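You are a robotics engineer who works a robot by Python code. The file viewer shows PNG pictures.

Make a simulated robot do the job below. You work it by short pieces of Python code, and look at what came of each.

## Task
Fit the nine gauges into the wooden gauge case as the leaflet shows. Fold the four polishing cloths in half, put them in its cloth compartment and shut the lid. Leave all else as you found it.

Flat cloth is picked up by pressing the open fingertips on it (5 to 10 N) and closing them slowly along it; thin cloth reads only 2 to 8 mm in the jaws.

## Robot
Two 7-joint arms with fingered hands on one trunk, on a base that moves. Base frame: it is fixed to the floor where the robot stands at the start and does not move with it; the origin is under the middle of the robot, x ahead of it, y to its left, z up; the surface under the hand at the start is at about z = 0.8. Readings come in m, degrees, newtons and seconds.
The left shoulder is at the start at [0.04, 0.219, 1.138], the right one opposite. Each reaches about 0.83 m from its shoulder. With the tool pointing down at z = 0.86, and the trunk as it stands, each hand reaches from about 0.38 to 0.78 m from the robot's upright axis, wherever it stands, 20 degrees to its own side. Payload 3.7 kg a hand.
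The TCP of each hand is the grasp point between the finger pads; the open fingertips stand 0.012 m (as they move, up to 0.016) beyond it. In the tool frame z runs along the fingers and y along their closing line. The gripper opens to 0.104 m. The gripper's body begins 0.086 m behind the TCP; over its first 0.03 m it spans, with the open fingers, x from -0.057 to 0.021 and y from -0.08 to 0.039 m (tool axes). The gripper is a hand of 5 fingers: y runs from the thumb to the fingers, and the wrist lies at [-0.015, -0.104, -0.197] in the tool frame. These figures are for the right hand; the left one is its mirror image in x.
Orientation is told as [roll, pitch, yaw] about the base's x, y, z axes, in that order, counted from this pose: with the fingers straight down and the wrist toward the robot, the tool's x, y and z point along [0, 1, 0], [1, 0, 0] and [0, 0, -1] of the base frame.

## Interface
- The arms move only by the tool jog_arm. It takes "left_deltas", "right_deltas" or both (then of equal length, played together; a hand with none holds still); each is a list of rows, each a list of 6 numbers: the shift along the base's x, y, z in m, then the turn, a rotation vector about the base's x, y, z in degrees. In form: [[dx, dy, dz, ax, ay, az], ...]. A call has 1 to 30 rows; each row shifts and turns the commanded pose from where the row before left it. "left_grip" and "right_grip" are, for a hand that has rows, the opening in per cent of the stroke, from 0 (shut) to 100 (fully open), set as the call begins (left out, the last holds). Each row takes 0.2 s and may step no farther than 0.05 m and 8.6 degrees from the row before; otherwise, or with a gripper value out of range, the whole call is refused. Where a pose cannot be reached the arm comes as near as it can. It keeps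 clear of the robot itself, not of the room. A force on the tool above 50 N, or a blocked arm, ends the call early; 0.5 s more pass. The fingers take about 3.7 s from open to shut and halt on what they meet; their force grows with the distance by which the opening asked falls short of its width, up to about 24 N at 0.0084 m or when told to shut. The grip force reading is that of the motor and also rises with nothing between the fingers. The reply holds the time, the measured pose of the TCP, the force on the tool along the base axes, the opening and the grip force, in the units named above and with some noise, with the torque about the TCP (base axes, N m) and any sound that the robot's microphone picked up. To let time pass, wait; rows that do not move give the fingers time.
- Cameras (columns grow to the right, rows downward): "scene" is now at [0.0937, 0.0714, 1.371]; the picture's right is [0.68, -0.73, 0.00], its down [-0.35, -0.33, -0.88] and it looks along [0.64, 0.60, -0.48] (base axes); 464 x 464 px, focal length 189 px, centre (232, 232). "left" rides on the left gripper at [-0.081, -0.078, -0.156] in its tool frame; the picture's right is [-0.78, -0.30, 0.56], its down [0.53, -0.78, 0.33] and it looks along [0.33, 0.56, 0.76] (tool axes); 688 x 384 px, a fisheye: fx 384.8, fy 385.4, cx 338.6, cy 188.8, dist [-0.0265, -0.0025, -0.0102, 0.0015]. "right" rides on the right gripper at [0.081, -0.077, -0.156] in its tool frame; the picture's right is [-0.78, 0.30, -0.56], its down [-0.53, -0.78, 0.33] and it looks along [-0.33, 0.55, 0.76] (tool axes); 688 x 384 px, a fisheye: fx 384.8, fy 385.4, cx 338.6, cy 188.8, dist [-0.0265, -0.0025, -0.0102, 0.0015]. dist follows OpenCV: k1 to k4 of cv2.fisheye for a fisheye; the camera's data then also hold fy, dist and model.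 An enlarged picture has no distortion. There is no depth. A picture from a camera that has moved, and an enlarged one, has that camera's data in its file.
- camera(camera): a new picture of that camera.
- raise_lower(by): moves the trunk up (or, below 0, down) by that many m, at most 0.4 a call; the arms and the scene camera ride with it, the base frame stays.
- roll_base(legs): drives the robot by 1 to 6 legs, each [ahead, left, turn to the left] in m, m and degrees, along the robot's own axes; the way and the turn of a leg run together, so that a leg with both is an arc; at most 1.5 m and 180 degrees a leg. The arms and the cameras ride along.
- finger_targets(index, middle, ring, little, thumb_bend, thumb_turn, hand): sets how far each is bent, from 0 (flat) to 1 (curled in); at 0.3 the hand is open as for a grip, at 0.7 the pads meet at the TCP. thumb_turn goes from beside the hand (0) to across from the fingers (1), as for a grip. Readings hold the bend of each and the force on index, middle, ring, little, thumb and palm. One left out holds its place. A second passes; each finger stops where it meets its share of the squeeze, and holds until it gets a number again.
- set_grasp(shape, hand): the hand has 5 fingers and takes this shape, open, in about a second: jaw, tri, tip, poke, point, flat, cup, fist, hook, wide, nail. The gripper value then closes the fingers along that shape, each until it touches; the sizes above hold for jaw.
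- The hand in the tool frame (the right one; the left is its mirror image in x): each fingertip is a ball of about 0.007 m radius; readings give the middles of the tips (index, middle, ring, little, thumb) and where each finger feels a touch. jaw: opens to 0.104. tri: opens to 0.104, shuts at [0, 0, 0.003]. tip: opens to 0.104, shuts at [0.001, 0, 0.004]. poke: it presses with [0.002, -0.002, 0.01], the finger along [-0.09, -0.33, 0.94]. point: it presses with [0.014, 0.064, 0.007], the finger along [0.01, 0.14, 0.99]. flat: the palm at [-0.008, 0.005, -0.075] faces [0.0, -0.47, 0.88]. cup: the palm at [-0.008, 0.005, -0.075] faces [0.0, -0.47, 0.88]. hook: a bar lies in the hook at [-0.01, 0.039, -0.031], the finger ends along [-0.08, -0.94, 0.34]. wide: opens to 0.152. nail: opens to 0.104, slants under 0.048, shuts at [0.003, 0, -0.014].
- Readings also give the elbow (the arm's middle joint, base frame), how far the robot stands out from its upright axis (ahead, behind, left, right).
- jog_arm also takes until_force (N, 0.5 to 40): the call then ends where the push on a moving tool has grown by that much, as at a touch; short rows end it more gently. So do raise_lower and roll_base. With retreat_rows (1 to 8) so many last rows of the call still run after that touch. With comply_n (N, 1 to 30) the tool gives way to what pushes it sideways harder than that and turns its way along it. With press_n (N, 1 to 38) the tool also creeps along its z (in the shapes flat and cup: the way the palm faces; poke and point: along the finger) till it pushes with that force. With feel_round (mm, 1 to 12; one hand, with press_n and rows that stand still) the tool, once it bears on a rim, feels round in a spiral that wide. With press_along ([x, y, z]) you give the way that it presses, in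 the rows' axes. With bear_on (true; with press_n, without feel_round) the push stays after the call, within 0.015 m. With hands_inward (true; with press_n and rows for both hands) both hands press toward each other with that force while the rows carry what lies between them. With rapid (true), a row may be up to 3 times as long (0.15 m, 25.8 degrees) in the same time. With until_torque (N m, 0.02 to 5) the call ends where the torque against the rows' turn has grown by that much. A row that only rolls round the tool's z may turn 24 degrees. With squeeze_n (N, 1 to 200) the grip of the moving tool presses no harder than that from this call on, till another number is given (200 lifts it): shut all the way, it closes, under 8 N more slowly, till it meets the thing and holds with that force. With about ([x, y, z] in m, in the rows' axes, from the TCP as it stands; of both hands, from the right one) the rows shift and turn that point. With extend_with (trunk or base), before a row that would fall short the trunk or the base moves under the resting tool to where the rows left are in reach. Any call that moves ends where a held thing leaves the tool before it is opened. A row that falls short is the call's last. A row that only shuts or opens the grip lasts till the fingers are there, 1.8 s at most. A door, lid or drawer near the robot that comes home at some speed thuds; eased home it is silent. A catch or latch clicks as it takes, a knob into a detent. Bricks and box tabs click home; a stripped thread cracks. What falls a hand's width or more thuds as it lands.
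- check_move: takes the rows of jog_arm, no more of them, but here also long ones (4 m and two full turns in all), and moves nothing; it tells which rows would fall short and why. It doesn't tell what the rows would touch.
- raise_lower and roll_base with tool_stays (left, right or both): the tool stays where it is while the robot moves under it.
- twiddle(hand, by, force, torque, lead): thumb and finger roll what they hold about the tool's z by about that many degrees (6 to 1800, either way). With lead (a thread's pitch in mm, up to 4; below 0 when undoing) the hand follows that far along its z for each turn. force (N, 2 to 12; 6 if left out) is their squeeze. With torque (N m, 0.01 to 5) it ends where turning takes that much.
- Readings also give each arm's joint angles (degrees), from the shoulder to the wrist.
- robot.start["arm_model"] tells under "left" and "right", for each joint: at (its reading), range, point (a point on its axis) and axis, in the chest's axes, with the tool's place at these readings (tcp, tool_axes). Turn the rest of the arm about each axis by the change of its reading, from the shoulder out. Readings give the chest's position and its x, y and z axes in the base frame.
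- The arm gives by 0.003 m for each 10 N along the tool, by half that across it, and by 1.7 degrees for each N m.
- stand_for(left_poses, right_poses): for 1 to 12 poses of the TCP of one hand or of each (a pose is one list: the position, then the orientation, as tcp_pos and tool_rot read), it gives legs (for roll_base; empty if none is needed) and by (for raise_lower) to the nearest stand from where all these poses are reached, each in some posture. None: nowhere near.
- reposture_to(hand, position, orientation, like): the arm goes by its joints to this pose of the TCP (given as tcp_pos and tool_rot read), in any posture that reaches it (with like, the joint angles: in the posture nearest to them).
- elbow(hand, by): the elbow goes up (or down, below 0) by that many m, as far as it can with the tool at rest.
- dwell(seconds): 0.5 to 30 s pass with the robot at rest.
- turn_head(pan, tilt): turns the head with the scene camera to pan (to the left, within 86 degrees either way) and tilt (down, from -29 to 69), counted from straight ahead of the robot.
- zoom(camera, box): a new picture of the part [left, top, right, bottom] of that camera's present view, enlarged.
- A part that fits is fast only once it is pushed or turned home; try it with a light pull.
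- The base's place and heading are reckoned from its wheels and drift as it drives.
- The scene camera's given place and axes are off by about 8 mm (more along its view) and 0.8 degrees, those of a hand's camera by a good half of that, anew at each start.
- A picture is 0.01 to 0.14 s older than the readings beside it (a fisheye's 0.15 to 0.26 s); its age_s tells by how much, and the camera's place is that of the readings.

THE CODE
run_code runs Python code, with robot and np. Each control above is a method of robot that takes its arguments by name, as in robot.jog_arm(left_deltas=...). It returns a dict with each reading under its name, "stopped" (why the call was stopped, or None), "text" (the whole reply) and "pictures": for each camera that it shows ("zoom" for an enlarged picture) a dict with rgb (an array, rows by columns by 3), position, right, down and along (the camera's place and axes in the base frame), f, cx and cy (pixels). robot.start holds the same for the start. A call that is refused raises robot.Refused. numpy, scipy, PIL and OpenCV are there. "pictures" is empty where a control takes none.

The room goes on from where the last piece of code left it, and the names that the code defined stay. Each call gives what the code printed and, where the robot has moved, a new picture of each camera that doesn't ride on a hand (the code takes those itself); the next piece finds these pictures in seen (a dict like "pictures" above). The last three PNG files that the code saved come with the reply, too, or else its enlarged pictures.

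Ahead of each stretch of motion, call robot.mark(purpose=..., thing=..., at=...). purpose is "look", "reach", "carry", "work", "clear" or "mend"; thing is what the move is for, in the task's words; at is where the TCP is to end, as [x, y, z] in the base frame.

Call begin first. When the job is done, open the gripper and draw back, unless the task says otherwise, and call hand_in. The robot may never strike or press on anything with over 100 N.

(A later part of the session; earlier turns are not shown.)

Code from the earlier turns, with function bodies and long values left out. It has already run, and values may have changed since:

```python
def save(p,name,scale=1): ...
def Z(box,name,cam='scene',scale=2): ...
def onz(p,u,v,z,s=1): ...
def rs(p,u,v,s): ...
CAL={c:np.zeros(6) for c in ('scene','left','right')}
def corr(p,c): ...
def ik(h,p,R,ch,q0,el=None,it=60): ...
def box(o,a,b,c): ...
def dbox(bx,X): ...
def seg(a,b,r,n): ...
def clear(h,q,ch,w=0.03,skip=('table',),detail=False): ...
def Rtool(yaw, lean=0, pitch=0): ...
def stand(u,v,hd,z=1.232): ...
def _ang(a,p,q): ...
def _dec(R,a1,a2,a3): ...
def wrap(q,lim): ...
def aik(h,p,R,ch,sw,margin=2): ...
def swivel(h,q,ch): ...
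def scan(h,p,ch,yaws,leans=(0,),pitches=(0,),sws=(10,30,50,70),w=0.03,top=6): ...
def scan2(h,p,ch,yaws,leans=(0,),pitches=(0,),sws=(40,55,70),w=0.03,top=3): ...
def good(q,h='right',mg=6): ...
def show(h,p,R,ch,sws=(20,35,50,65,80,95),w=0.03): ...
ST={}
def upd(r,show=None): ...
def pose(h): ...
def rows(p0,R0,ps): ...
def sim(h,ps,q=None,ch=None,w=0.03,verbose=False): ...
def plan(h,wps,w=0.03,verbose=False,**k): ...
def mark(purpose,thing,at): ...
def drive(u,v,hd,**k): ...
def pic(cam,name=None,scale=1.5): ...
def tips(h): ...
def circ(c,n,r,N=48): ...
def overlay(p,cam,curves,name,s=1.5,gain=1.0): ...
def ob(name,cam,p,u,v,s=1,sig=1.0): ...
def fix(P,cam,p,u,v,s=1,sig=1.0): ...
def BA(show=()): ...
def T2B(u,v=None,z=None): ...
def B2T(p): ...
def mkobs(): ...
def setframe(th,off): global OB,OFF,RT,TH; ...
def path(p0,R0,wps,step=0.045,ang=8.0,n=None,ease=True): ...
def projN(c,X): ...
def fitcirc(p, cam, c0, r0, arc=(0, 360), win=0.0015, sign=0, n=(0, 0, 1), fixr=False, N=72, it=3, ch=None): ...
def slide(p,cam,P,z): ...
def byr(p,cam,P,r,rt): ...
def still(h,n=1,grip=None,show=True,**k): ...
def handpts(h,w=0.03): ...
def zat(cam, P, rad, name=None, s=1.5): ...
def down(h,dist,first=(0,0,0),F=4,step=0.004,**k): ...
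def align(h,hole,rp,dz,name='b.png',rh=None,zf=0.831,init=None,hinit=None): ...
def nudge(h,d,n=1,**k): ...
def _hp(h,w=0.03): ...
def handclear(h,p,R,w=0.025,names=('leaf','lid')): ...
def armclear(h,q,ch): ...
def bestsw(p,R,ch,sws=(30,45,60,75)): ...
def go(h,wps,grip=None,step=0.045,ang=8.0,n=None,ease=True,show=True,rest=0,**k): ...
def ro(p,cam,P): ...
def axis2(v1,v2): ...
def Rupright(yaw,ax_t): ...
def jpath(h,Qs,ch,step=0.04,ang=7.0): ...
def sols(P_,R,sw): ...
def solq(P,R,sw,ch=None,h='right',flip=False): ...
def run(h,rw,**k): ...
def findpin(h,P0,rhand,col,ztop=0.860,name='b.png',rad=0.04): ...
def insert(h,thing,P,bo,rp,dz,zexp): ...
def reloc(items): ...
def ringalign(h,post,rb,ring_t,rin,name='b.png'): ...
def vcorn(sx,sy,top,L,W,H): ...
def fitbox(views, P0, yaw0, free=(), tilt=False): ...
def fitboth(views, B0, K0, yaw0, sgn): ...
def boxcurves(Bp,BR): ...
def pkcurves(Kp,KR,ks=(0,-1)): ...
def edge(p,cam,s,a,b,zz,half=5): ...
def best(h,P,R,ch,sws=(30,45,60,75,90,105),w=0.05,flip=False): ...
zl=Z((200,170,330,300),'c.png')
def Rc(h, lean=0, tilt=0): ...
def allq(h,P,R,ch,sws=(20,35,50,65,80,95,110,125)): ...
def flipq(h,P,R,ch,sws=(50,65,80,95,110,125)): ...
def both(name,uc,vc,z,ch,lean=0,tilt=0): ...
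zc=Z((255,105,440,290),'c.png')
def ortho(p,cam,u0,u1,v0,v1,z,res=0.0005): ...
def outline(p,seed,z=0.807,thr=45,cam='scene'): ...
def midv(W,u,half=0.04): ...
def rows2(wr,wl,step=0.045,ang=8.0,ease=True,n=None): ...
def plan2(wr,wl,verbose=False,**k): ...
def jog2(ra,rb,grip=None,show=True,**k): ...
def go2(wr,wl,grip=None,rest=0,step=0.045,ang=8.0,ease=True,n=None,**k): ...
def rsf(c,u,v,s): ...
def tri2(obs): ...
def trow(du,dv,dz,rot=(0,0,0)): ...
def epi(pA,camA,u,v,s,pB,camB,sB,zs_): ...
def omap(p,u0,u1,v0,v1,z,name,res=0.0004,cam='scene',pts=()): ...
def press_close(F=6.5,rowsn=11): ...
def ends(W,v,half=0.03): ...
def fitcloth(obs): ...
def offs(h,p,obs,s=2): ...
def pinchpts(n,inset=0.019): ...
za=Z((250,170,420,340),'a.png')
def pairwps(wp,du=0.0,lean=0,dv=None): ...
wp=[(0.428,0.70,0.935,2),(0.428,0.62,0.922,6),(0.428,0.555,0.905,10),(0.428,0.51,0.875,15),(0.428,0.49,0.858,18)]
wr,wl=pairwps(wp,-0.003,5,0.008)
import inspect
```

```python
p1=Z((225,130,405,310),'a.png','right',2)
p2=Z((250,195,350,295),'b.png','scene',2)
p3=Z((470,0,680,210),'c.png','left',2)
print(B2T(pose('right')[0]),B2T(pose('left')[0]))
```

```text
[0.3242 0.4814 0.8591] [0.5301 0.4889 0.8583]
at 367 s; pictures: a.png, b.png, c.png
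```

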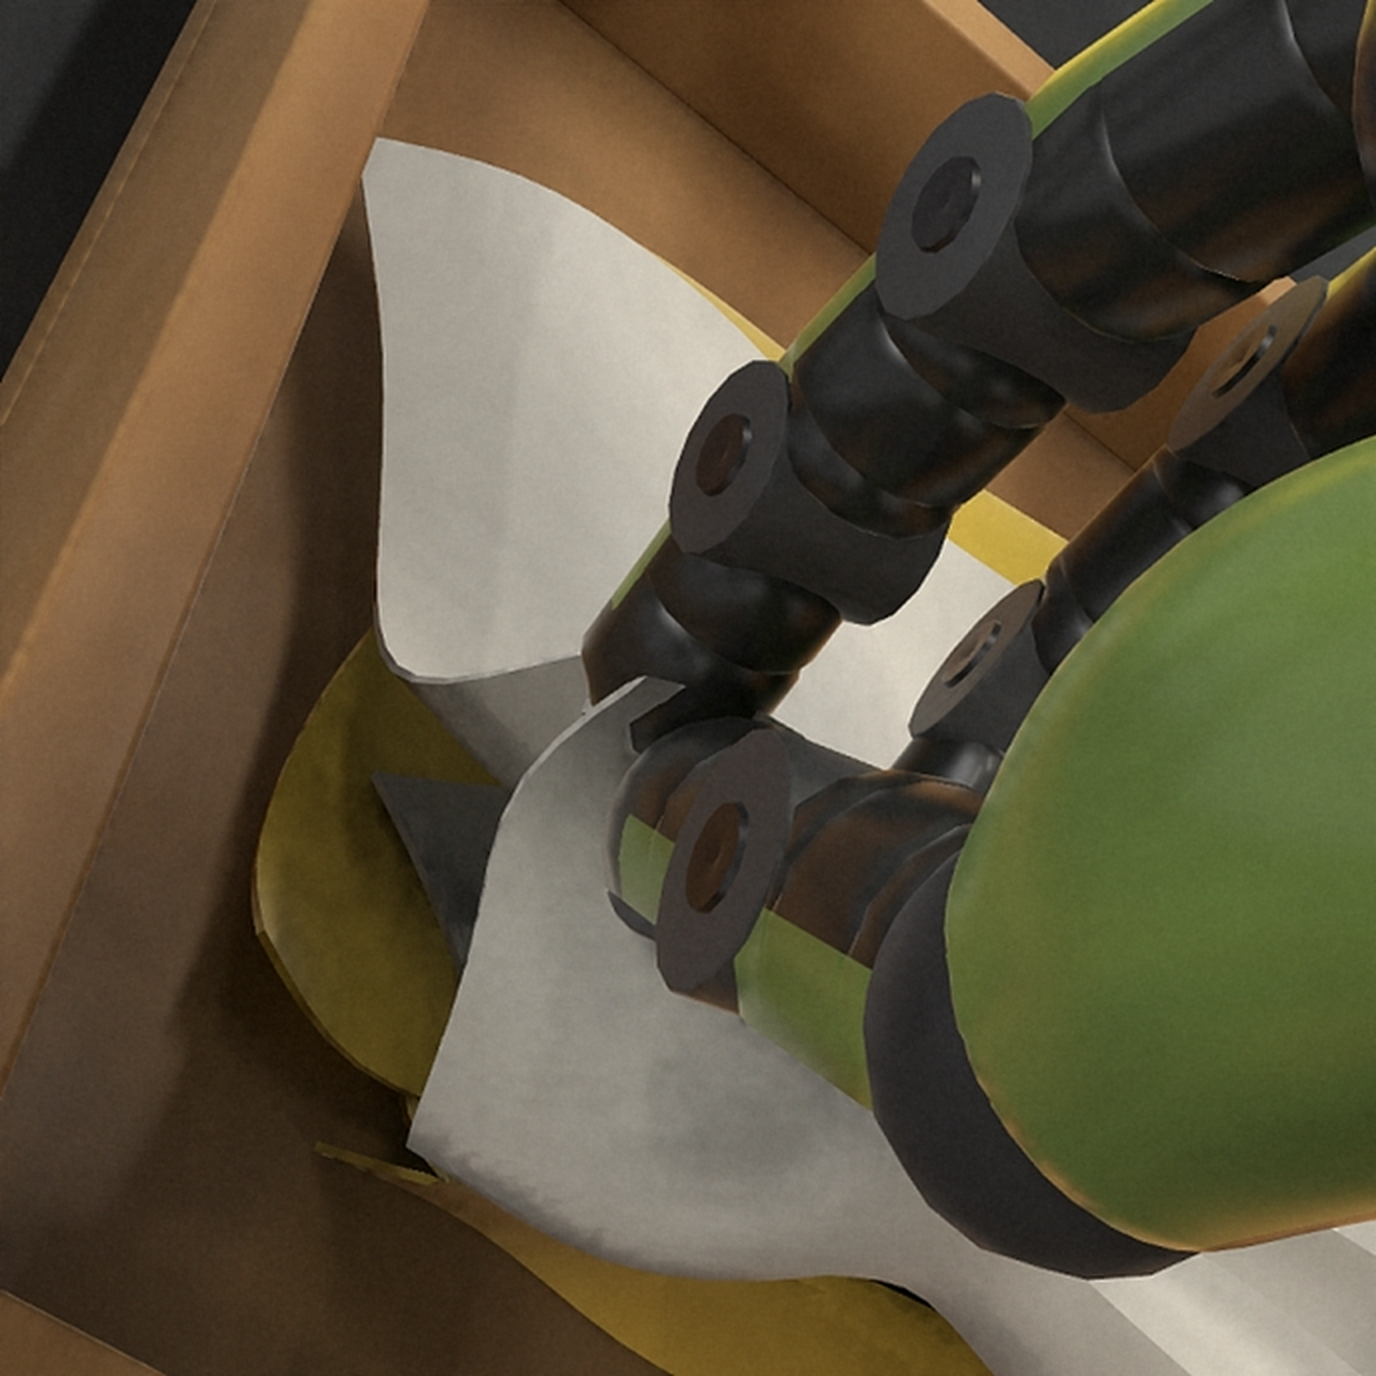

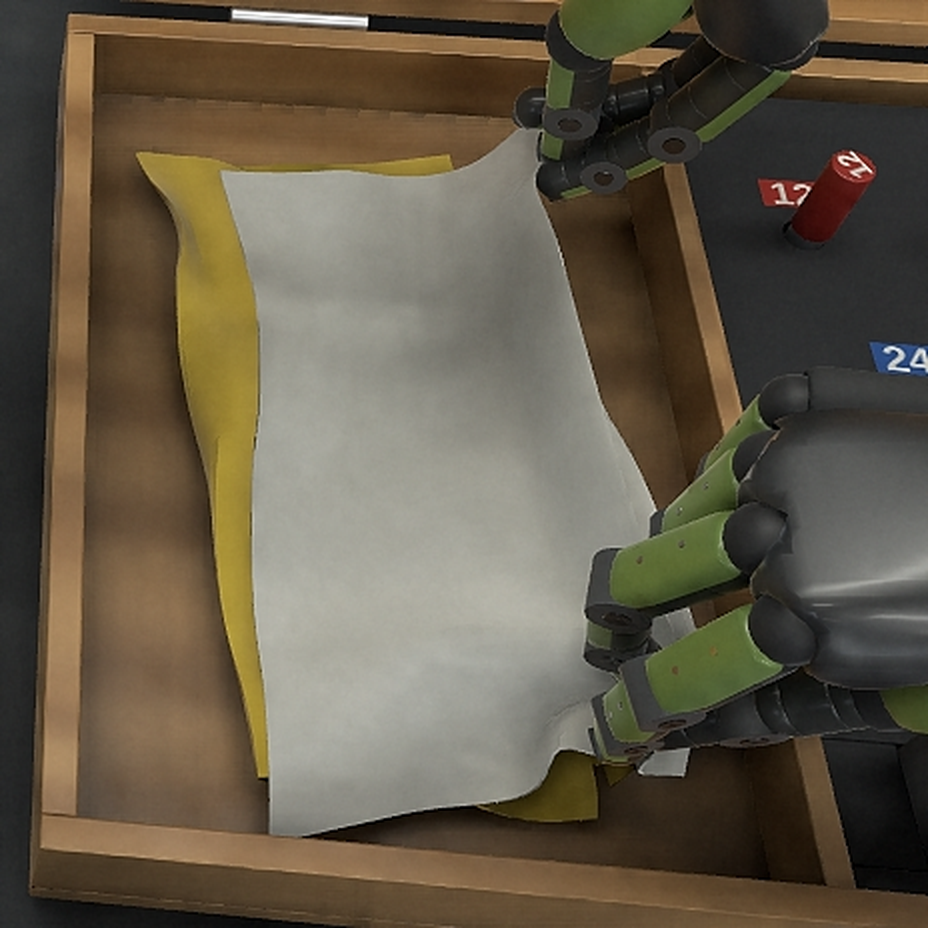

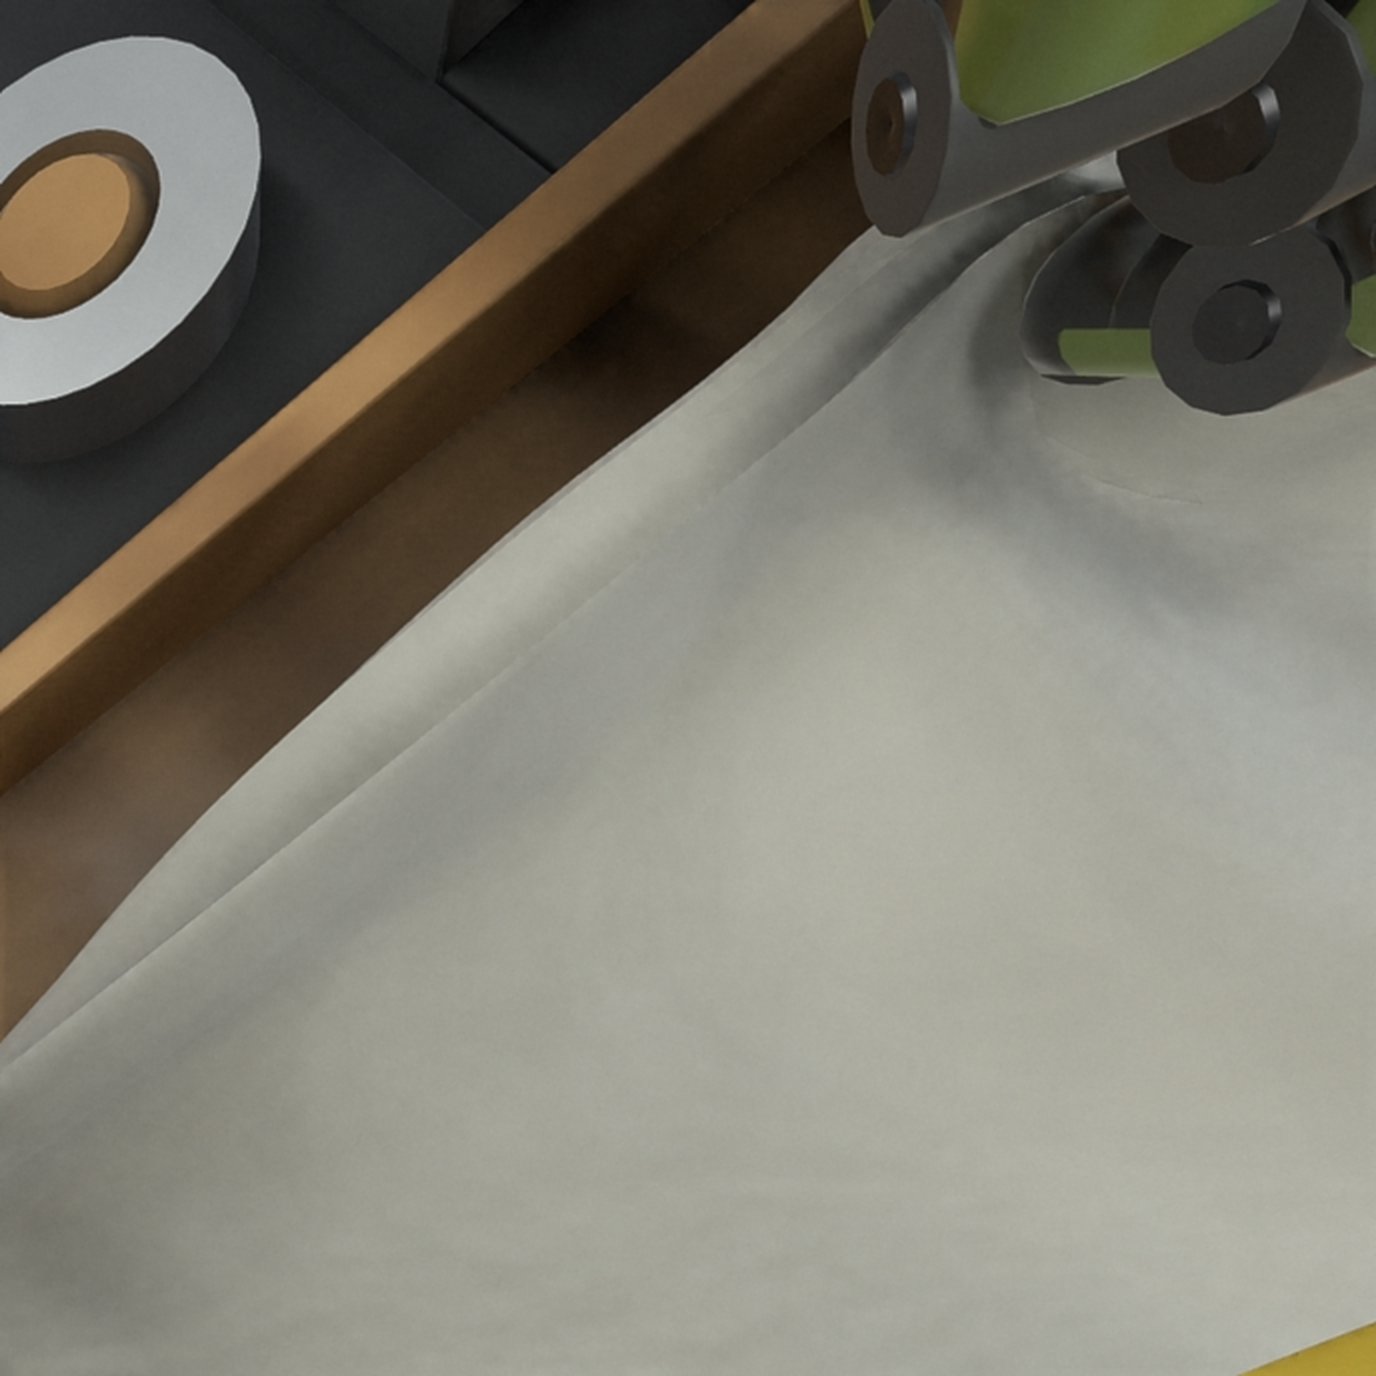

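```python
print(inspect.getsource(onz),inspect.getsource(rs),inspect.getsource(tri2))
c=corr(p1,CAL['right'])
for n,(x,y) in dict(top=(378,138),low=(372,775),bulge=(410,1145),ycorner=(316,1145),y2=(258,930)).items():
    o,d=rs(c,x,y,2)
    for z in (0.818,0.825,0.835,0.845):
        P=o+d*(z-o[2])/d[2]; print(n,z,B2T(P).round(3),end=' | ')
    print()
c=corr(p2,CAL['scene'])
for n,(x,y) in dict(top=(272,836),topfar=(222,170),bulge=(685,777),ycorner=(610,785),y2=(597,820),yfold=(260,778),yfoldfar=(136,152),yfar=(450,155)).items():
    o,d=rs(c,x,y,2)
    for z in (0.818,0.825,0.835,0.845):
        P=o+d*(z-o[2])/d[2]; print(n,z,B2T(P).round(3),end=' | ')
    print()
```

```text
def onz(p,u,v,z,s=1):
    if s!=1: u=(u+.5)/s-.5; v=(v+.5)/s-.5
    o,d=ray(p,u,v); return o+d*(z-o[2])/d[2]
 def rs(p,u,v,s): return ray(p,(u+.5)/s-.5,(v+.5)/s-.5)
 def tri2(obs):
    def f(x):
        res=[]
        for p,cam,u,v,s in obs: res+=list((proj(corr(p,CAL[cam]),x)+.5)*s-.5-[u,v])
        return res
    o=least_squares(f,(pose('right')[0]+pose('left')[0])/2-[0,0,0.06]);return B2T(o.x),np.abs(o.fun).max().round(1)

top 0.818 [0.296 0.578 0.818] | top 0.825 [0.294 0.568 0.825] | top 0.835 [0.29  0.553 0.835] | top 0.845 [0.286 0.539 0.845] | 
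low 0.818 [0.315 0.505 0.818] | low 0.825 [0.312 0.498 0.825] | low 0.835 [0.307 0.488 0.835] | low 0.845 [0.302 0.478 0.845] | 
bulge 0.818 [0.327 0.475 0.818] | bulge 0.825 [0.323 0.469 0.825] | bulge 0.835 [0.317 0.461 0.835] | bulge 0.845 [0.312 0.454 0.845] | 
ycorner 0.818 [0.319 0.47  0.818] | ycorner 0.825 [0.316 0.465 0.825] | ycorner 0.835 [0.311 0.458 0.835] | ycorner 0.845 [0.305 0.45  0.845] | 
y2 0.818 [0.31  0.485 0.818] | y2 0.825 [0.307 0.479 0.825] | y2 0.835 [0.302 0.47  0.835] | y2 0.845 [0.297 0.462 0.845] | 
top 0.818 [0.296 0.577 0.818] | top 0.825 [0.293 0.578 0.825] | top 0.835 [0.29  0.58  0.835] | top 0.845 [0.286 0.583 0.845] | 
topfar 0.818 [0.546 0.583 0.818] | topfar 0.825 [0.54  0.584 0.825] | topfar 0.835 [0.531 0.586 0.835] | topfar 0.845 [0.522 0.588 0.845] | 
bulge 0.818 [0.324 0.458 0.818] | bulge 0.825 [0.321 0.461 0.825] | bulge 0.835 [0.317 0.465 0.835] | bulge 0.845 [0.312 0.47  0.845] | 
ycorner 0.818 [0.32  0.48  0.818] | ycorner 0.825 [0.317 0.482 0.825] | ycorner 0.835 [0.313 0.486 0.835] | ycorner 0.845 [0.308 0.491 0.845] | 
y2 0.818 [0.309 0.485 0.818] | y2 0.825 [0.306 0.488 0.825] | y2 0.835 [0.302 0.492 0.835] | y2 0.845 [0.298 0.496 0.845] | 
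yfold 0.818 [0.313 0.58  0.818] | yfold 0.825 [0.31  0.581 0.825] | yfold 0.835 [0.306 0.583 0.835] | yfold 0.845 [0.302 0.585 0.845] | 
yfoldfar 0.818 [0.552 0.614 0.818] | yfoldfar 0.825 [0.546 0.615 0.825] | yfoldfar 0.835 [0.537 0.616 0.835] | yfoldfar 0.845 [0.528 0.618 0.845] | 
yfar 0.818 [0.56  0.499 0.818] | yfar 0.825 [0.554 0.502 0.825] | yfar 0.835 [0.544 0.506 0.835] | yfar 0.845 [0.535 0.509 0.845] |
at 367 s; pictures: none, as the robot has not moved
```

```python
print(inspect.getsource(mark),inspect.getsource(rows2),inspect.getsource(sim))
wr,wl=pairwps([(0.427,0.49,0.91,10),(0.427,0.48,0.975,0)],du=-0.002,lean=5)
plan2(wr,wl)
wr2,wl2=pairwps([(0.427,0.49,0.91,10),(0.427,0.47,0.975,0),(0.427,0.47,0.95,0),(0.427,0.53,0.925,-8),(0.427,0.572,0.885,-14),(0.427,0.587,0.853,-18)],du=-0.002,lean=5)
plan2(wr2,wl2)
```

```text
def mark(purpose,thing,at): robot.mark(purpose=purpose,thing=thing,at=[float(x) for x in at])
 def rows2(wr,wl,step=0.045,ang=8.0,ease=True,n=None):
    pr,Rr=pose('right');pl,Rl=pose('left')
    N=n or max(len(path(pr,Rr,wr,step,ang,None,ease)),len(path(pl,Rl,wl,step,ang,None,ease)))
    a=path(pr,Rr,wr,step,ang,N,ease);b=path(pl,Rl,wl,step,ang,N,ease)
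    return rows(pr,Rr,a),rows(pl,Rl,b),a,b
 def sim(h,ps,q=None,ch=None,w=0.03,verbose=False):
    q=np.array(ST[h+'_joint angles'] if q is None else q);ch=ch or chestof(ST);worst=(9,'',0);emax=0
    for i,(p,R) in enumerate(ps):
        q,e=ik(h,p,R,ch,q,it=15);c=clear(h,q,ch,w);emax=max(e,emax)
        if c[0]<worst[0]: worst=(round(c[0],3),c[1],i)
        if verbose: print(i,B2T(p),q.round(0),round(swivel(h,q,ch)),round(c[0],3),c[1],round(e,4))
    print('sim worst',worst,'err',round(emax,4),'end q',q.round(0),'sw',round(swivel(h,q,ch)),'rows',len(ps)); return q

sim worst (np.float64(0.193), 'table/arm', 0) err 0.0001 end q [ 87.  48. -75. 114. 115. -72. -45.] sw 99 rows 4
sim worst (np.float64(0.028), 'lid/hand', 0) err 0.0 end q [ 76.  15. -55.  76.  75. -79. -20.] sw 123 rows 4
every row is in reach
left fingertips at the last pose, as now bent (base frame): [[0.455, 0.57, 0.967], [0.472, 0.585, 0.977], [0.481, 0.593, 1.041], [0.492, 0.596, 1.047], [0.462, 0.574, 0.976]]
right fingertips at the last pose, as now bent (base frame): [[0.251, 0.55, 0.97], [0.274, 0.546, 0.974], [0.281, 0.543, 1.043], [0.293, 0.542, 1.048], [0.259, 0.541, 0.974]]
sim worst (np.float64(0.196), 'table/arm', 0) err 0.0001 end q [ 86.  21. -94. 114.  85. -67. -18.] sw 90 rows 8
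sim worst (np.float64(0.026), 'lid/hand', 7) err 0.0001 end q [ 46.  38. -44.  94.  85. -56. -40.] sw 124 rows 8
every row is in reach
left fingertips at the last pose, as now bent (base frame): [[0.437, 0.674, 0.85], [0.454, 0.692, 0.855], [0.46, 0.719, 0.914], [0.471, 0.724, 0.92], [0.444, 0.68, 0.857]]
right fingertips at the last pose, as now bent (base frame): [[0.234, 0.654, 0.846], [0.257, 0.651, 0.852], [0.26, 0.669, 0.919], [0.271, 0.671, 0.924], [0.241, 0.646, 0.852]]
at 367 s; pictures: scene
```

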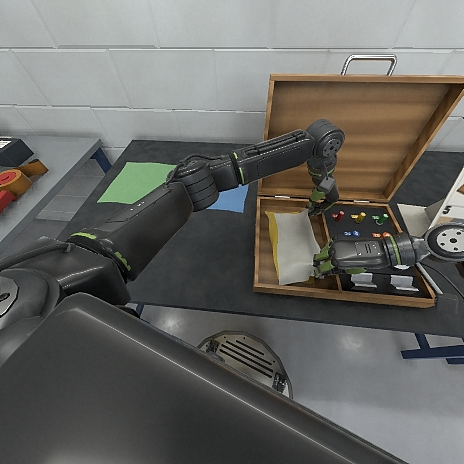

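```python
mark('mend','white polishing cloth',T2B(0.325,0.47,0.975))
wr,wl=pairwps([(0.427,0.488,0.91,10),(0.427,0.475,0.975,0)],du=-0.002,lean=5)
go2(wr,wl,step=0.025,rest=2)
p2=Z((240,165,370,295),'b.png','scene',2)
pr=pic('right','r.png',2)
pl=pic('left','l.png',2)
```

```text
right T [0.3241 0.4846 0.8848] rot [-5.3, -13.9, 99.6] F [0.1, 0.1, -0.3] w 0.0007 gf 20.0 ff [0.0, 0.1, 0.0, 0.0, 0.1, 0.1] q [68.4, 52.7, -75.3, 112.1, 117.6, -58.8, -63.4] sw 99
left T [0.5299 0.4932 0.8841] rot [5.0, 14.2, -80.5] F [0.5, -0.6, 1.4] w 0.0 gf 24.0 ff [0.1, 0.0, 0.1, 0.0, 0.0, 0.0] q [74.3, 9.8, -64.8, 67.9, 70.3, -81.0, -21.7] sw 117
>> stopped in row 2 (left hand): the held thing left the tool; the commanded pose is now the measured one ["left joints allow a turn about the tool's z of: [40.0, -140.0]", "right joints allow a turn about the tool's z of: [180.0, -150.0]", 'stopped in row 2 (left hand): the held thing left the tool; the commanded pose is now the measured one']
at 368 s; pictures: scene, b.png, r.png, l.png
```

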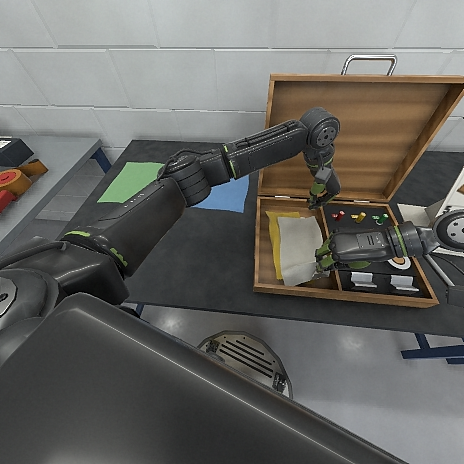

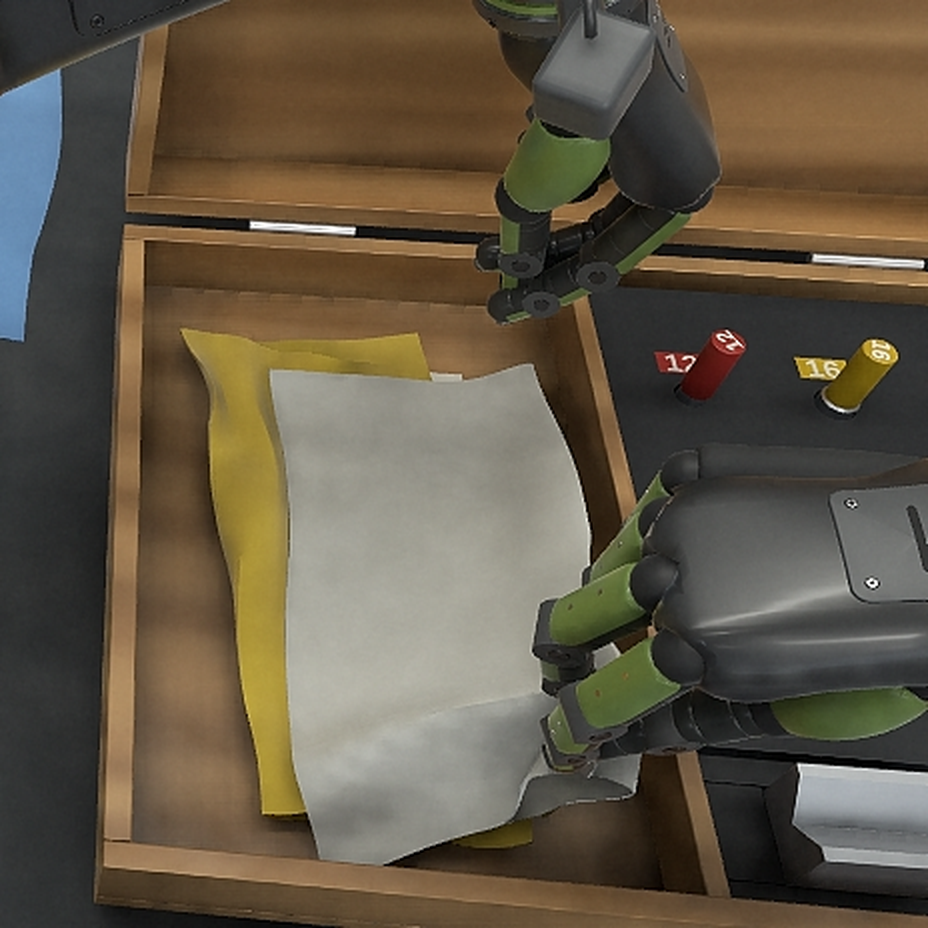

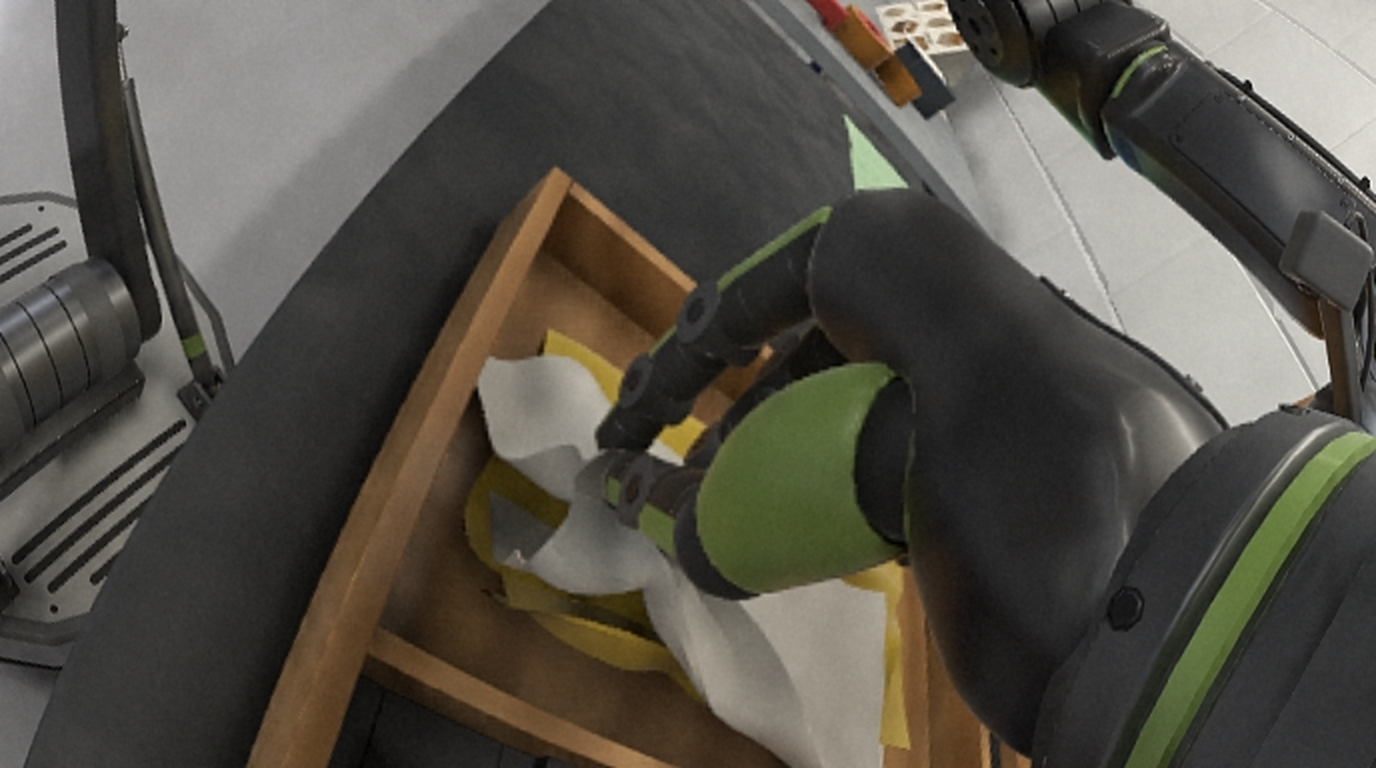

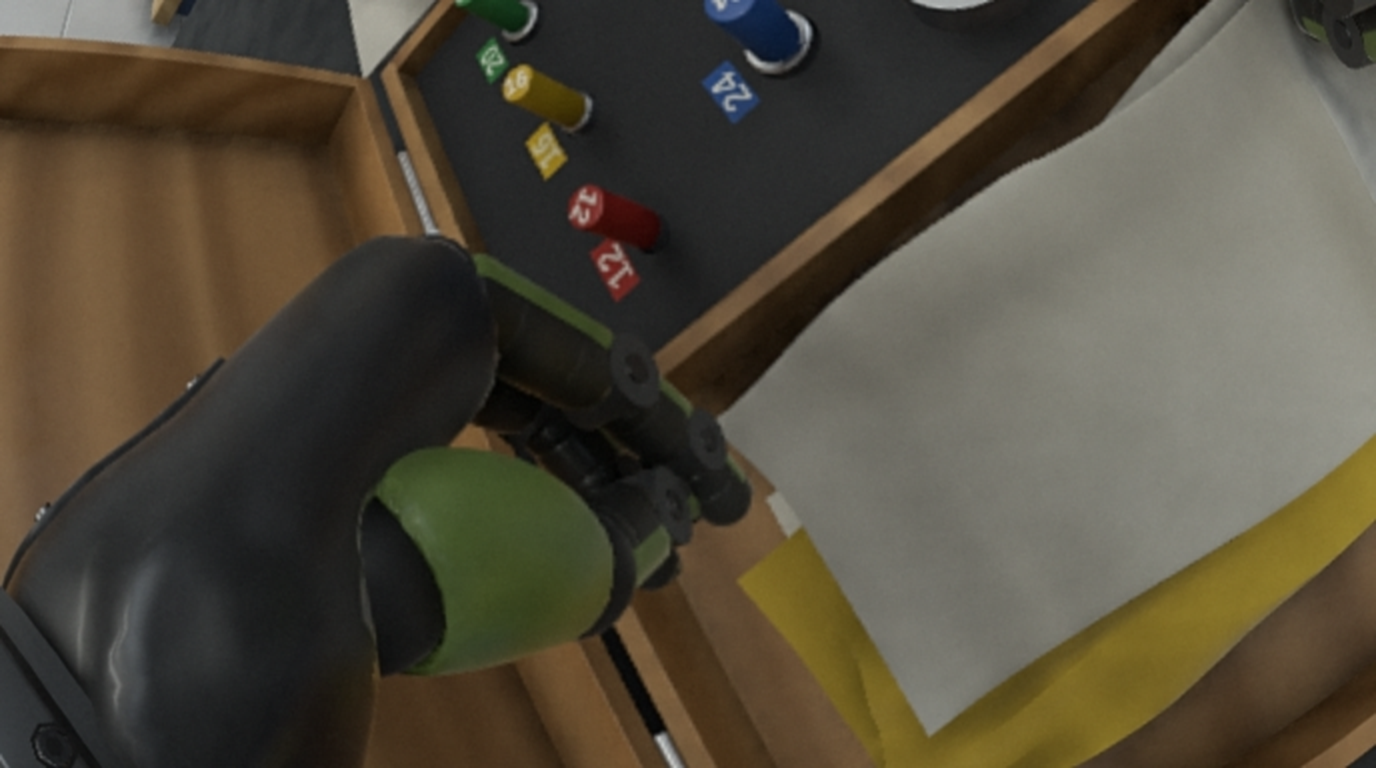

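```python
p3=Z((330,170,530,370),'c.png','left',2)
p1=Z((215,150,425,360),'a.png','right',2)
omap(p2,0.26,0.62,0.40,0.66,0.822,'m.png')
```

```text
at 368 s; pictures: c.png, a.png, m.png
```

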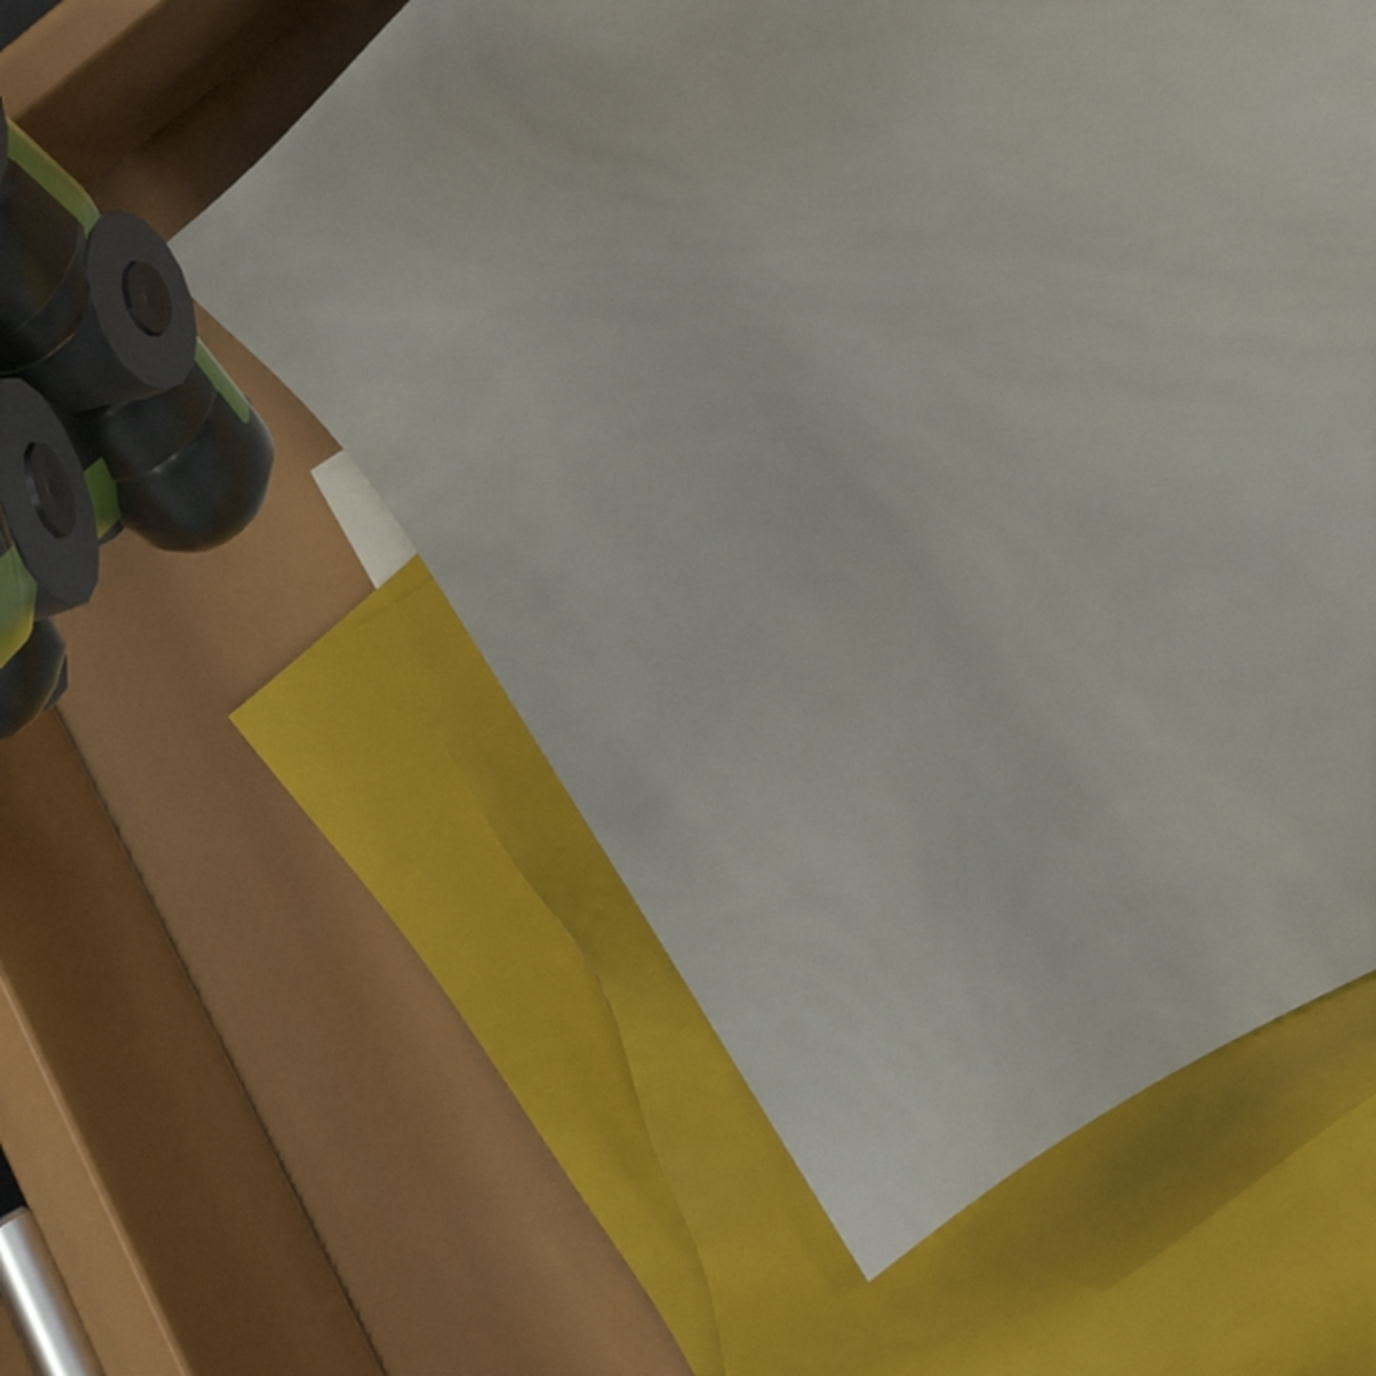

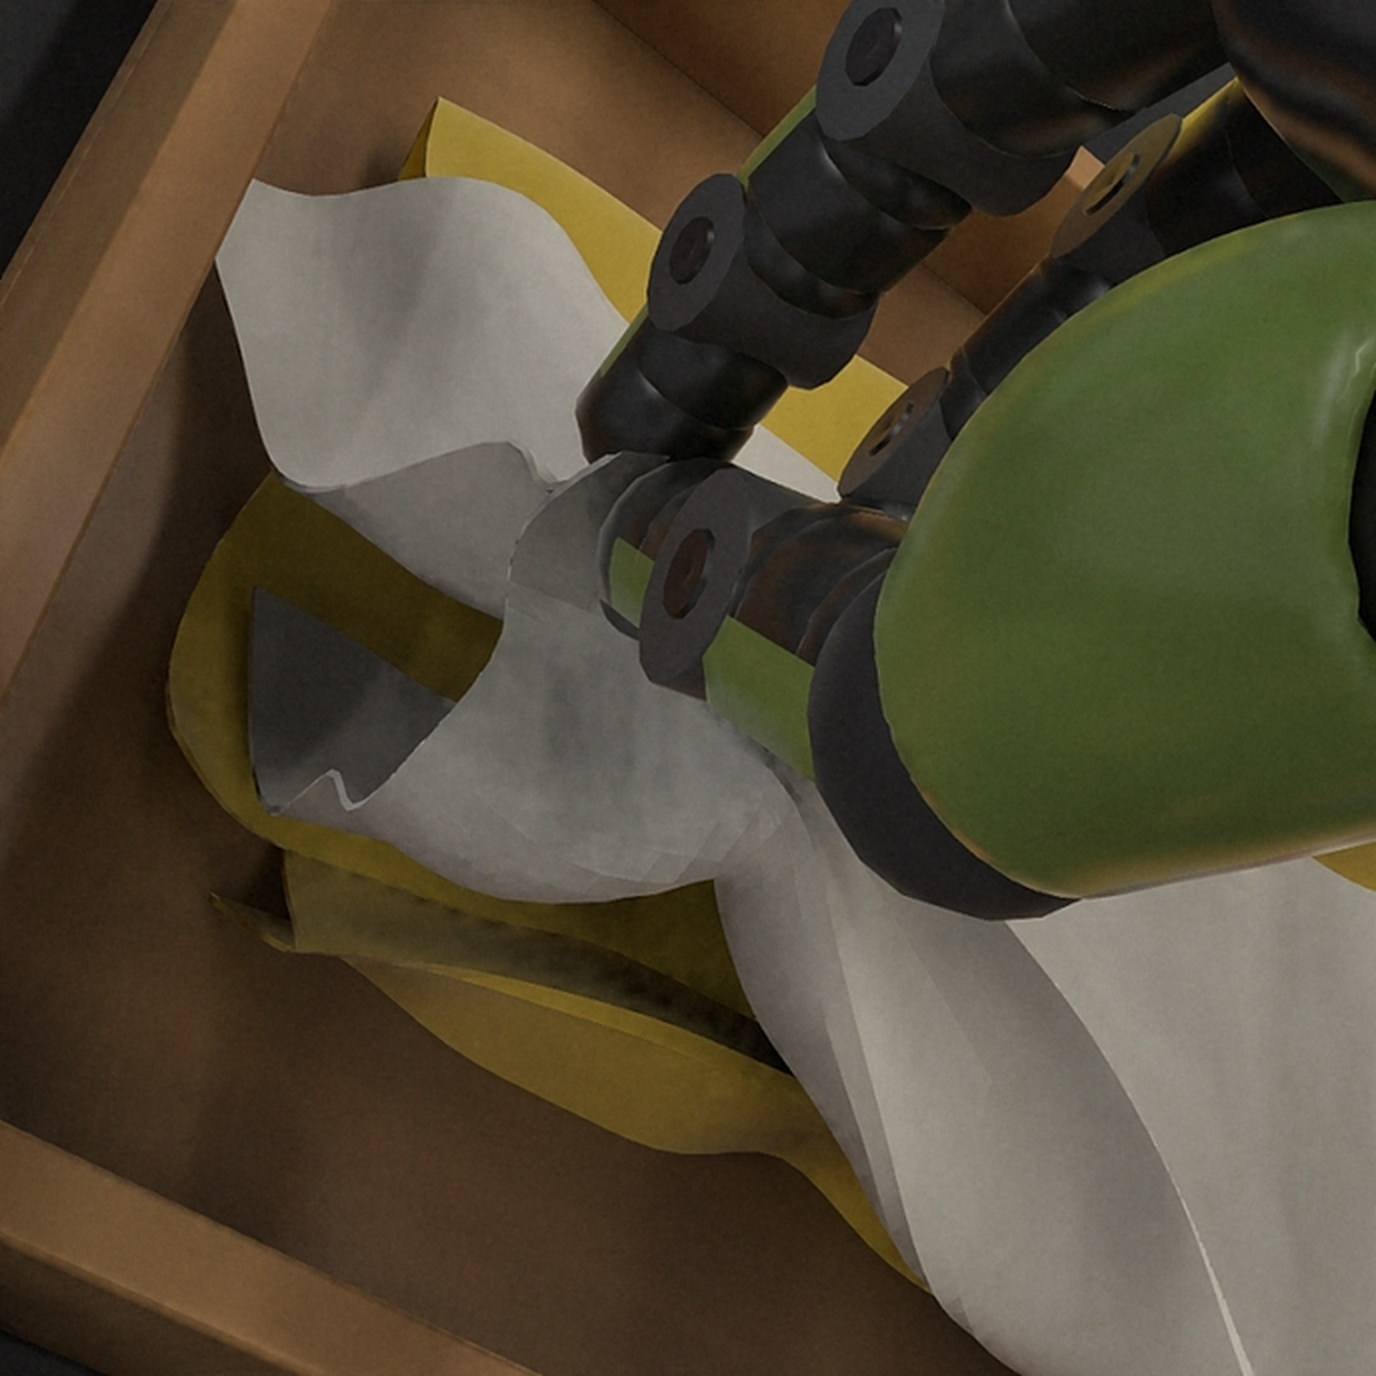

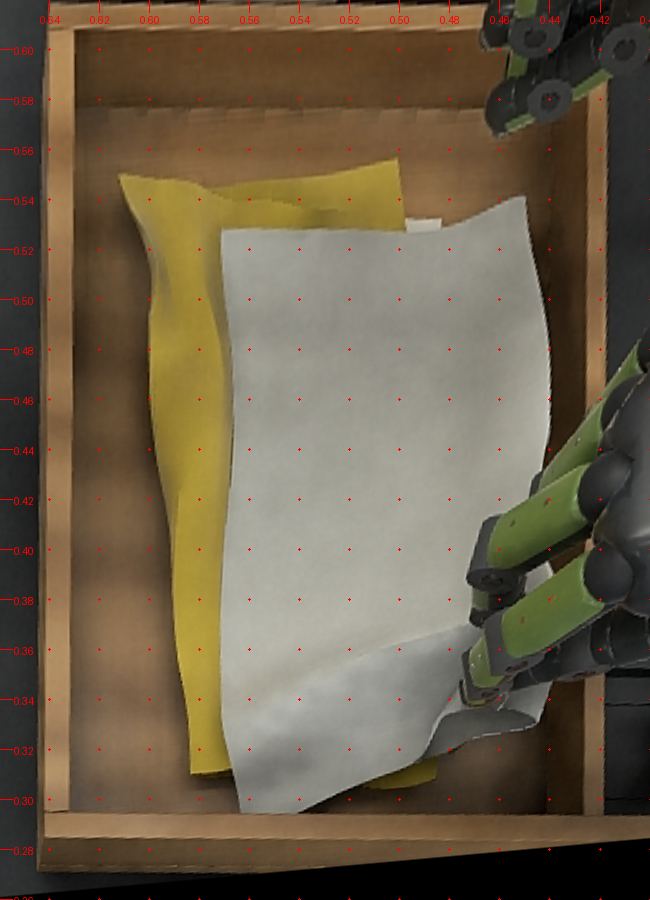

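```python
import glob,os
print(sorted(glob.glob('*.png')))
cands=[]
for k,v in list(globals().items()):
    if isinstance(v,dict) and 'rgb' in v and 'position' in v:
        cands.append((k,v['rgb'].shape,round(float(v['f'])),B2T(np.array(v['position'])).round(2).tolist()))
for c in cands: print(c)
```

```text
['a.png', 'b.png', 'bl.png', 'c.png', 'd.png', 'g.png', 'l.png', 'm.png', 'r.png', 's.png', 'w.png']
('S1', (464, 464, 3), 189, [0.09, -0.03, 1.35])
('L0', (384, 688, 3), 385, [0.27, 0.27, 1.31])
('Rz1', (688, 688, 3), 594, [0.34, 0.07, 1.37])
('Lz1', (688, 688, 3), 415, [0.27, 0.27, 1.31])
('Sz1', (464, 464, 3), 547, [0.09, -0.03, 1.35])
('S0', (464, 464, 3), 189, [0.08, 0.04, 1.37])
('S2', (464, 464, 3), 189, [0.07, -0.0, 1.42])
('R2', (384, 688, 3), 385, [0.34, 0.07, 1.47])
('L2', (384, 688, 3), 385, [0.27, 0.27, 1.4])
('Rz2', (688, 688, 3), 624, [0.34, 0.07, 1.47])
('Sz2', (464, 464, 3), 486, [0.07, -0.0, 1.42])
('Sz3', (464, 464, 3), 461, [0.07, -0.0, 1.42])
('Lz3', (688, 688, 3), 538, [0.27, 0.27, 1.4])
('Sz4', (464, 464, 3), 486, [0.07, -0.0, 1.42])
('Sz5', (464, 464, 3), 292, [0.07, -0.0, 1.42])
('p', (464, 464, 3), 1094, [0.1, 0.7, 1.43])
('cS1', (464, 464, 3), 189, [0.1, -0.03, 1.35])
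('cSz5', (464, 464, 3), 292, [0.08, 0.0, 1.41])
('cSz4', (464, 464, 3), 486, [0.08, 0.0, 1.41])
('pl', (384, 688, 3), 385, [0.43, 0.53, 1.05])
('R3', (384, 688, 3), 385, [0.6, -0.04, 1.36])
('Rz3', (688, 688, 3), 460, [0.6, -0.04, 1.36])
('Rz3b', (688, 688, 3), 2029, [0.6, -0.04, 1.36])
('c', (464, 464, 3), 875, [0.11, 0.68, 1.31])
('R4', (384, 688, 3), 385, [0.78, -0.15, 1.22])
('Rz4', (688, 688, 3), 1568, [0.78, -0.15, 1.22])
('Rz4b', (688, 688, 3), 1570, [0.78, -0.15, 1.22])
('R5', (384, 688, 3), 385, [0.78, -0.16, 1.22])
('Rz5', (688, 688, 3), 1570, [0.78, -0.16, 1.22])
('R6', (384, 688, 3), 385, [0.77, -0.19, 1.05])
('Rz6', (688, 688, 3), 1336, [0.77, -0.19, 1.05])
('S6', (464, 464, 3), 189, [0.14, 0.02, 1.44])
('Sz6', (464, 464, 3), 547, [0.14, 0.02, 1.44])
('Rz7', (688, 688, 3), 1346, [0.77, -0.18, 1.0])
('Sz7', (464, 464, 3), 875, [0.14, 0.02, 1.44])
('R8', (384, 688, 3), 385, [0.44, 0.33, 1.06])
('Rz8', (688, 688, 3), 1289, [0.44, 0.33, 1.06])
('c8', (384, 688, 3), 385, [0.43, 0.32, 1.06])
('Rz9', (688, 688, 3), 2029, [0.44, 0.32, 1.03])
('Rz10', (688, 688, 3), 2029, [0.44, 0.33, 1.01])
('Rz11', (688, 688, 3), 1336, [0.82, -0.09, 1.05])
('zg', (464, 464, 3), 1030, [0.1, 0.7, 1.43])
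('Rz12', (688, 688, 3), 2029, [0.82, -0.09, 1.0])
('S7', (464, 464, 3), 189, [0.15, 0.04, 1.44])
('R13', (384, 688, 3), 385, [0.46, 0.17, 1.36])
('Rz13', (688, 688, 3), 508, [0.46, 0.17, 1.36])
('Sz8', (464, 464, 3), 796, [0.15, 0.04, 1.44])
('Sz9', (464, 464, 3), 875, [0.15, 0.04, 1.44])
('s', (464, 464, 3), 189, [0.1, 0.7, 1.43])
('ps', (464, 464, 3), 189, [0.1, 0.68, 1.31])
('R14', (384, 688, 3), 385, [0.71, -0.09, 1.38])
('Rz14', (688, 688, 3), 1304, [0.71, -0.09, 1.38])
('R15', (384, 688, 3), 385, [0.66, 0.06, 1.13])
('Sz10', (464, 464, 3), 625, [0.15, 0.04, 1.44])
('Rz15', (688, 688, 3), 1722, [0.66, 0.06, 1.13])
('c14', (688, 688, 3), 1304, [0.71, -0.09, 1.38])
('c15', (384, 688, 3), 385, [0.67, 0.05, 1.13])
('Rz16', (688, 688, 3), 1892, [0.64, 0.1, 1.06])
('c15z', (688, 688, 3), 1722, [0.67, 0.05, 1.13])
('Rz17', (688, 688, 3), 1925, [0.64, 0.1, 1.02])
('Sz11', (464, 464, 3), 2189, [0.15, 0.04, 1.44])
('Rz18', (688, 688, 3), 1375, [0.47, 0.4, 1.07])
('Sz12', (464, 464, 3), 1122, [0.15, 0.05, 1.44])
('Sz13', (464, 464, 3), 875, [0.15, 0.04, 1.44])
('S14', (464, 464, 3), 189, [-0.08, 0.13, 1.43])
('R20', (384, 688, 3), 385, [0.25, 0.27, 1.14])
('Rz20', (688, 688, 3), 629, [0.25, 0.27, 1.14])
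('Sz15', (464, 464, 3), 730, [-0.08, 0.13, 1.43])
('Sz16', (464, 464, 3), 1251, [-0.08, 0.13, 1.43])
('ca', (688, 688, 3), 629, [0.23, 0.26, 1.14])
('cb', (464, 464, 3), 1251, [-0.07, 0.13, 1.43])
('c2', (688, 688, 3), 1108, [0.26, 0.21, 0.98])
('s_', (464, 464, 3), 1122, [0.12, 0.25, 1.44])
('S21', (464, 464, 3), 189, [0.16, 0.06, 1.44])
('R21', (384, 688, 3), 385, [0.68, -0.08, 1.3])
('za', (464, 464, 3), 515, [0.1, 0.68, 1.31])
('zb', (464, 464, 3), 875, [0.1, 0.7, 1.43])
('zc', (464, 464, 3), 473, [0.1, 0.7, 1.43])
('zl', (464, 464, 3), 673, [0.12, 0.25, 1.44])
('zw', (464, 464, 3), 761, [0.1, 0.77, 1.31])
('zbl', (464, 464, 3), 1094, [0.1, 0.7, 1.43])
('pr', (384, 688, 3), 385, [0.23, 0.37, 1.01])
('pR', (384, 688, 3), 385, [0.23, 0.36, 0.98])
('pL', (384, 688, 3), 385, [0.43, 0.52, 1.02])
('zs', (464, 464, 3), 730, [0.1, 0.68, 1.31])
('zR', (688, 688, 3), 706, [0.2, 1.04, 0.97])
('zL', (688, 688, 3), 645, [0.41, 1.19, 0.97])
('z0', (688, 688, 3), 612, [0.23, 0.73, 0.97])
('z1', (464, 464, 3), 796, [0.1, 0.77, 1.31])
('zs2', (464, 464, 3), 1751, [0.1, 0.7, 1.31])
('z2', (464, 464, 3), 1094, [0.1, 0.77, 1.31])
('z3', (464, 464, 3), 1592, [0.1, 0.77, 1.31])
('zs0', (464, 464, 3), 673, [0.1, 1.02, 1.31])
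('z4', (688, 688, 3), 1435, [0.25, 0.56, 1.08])
('zy', (464, 464, 3), 803, [0.1, 1.02, 1.31])
('p1', (688, 688, 3), 1131, [0.23, 0.37, 1.01])
('p2', (464, 464, 3), 673, [0.1, 0.68, 1.31])
('p3', (688, 688, 3), 1093, [0.43, 0.53, 1.05])
at 368 s; pictures: none, as the robot has not moved
```

```python
omap(zc,0.26,0.62,0.40,0.66,0.814,'m.png')
save(zc,'a.png',2); save(zl,'b.png',2)
```

```text
at 368 s; pictures: m.png, a.png, b.png
```

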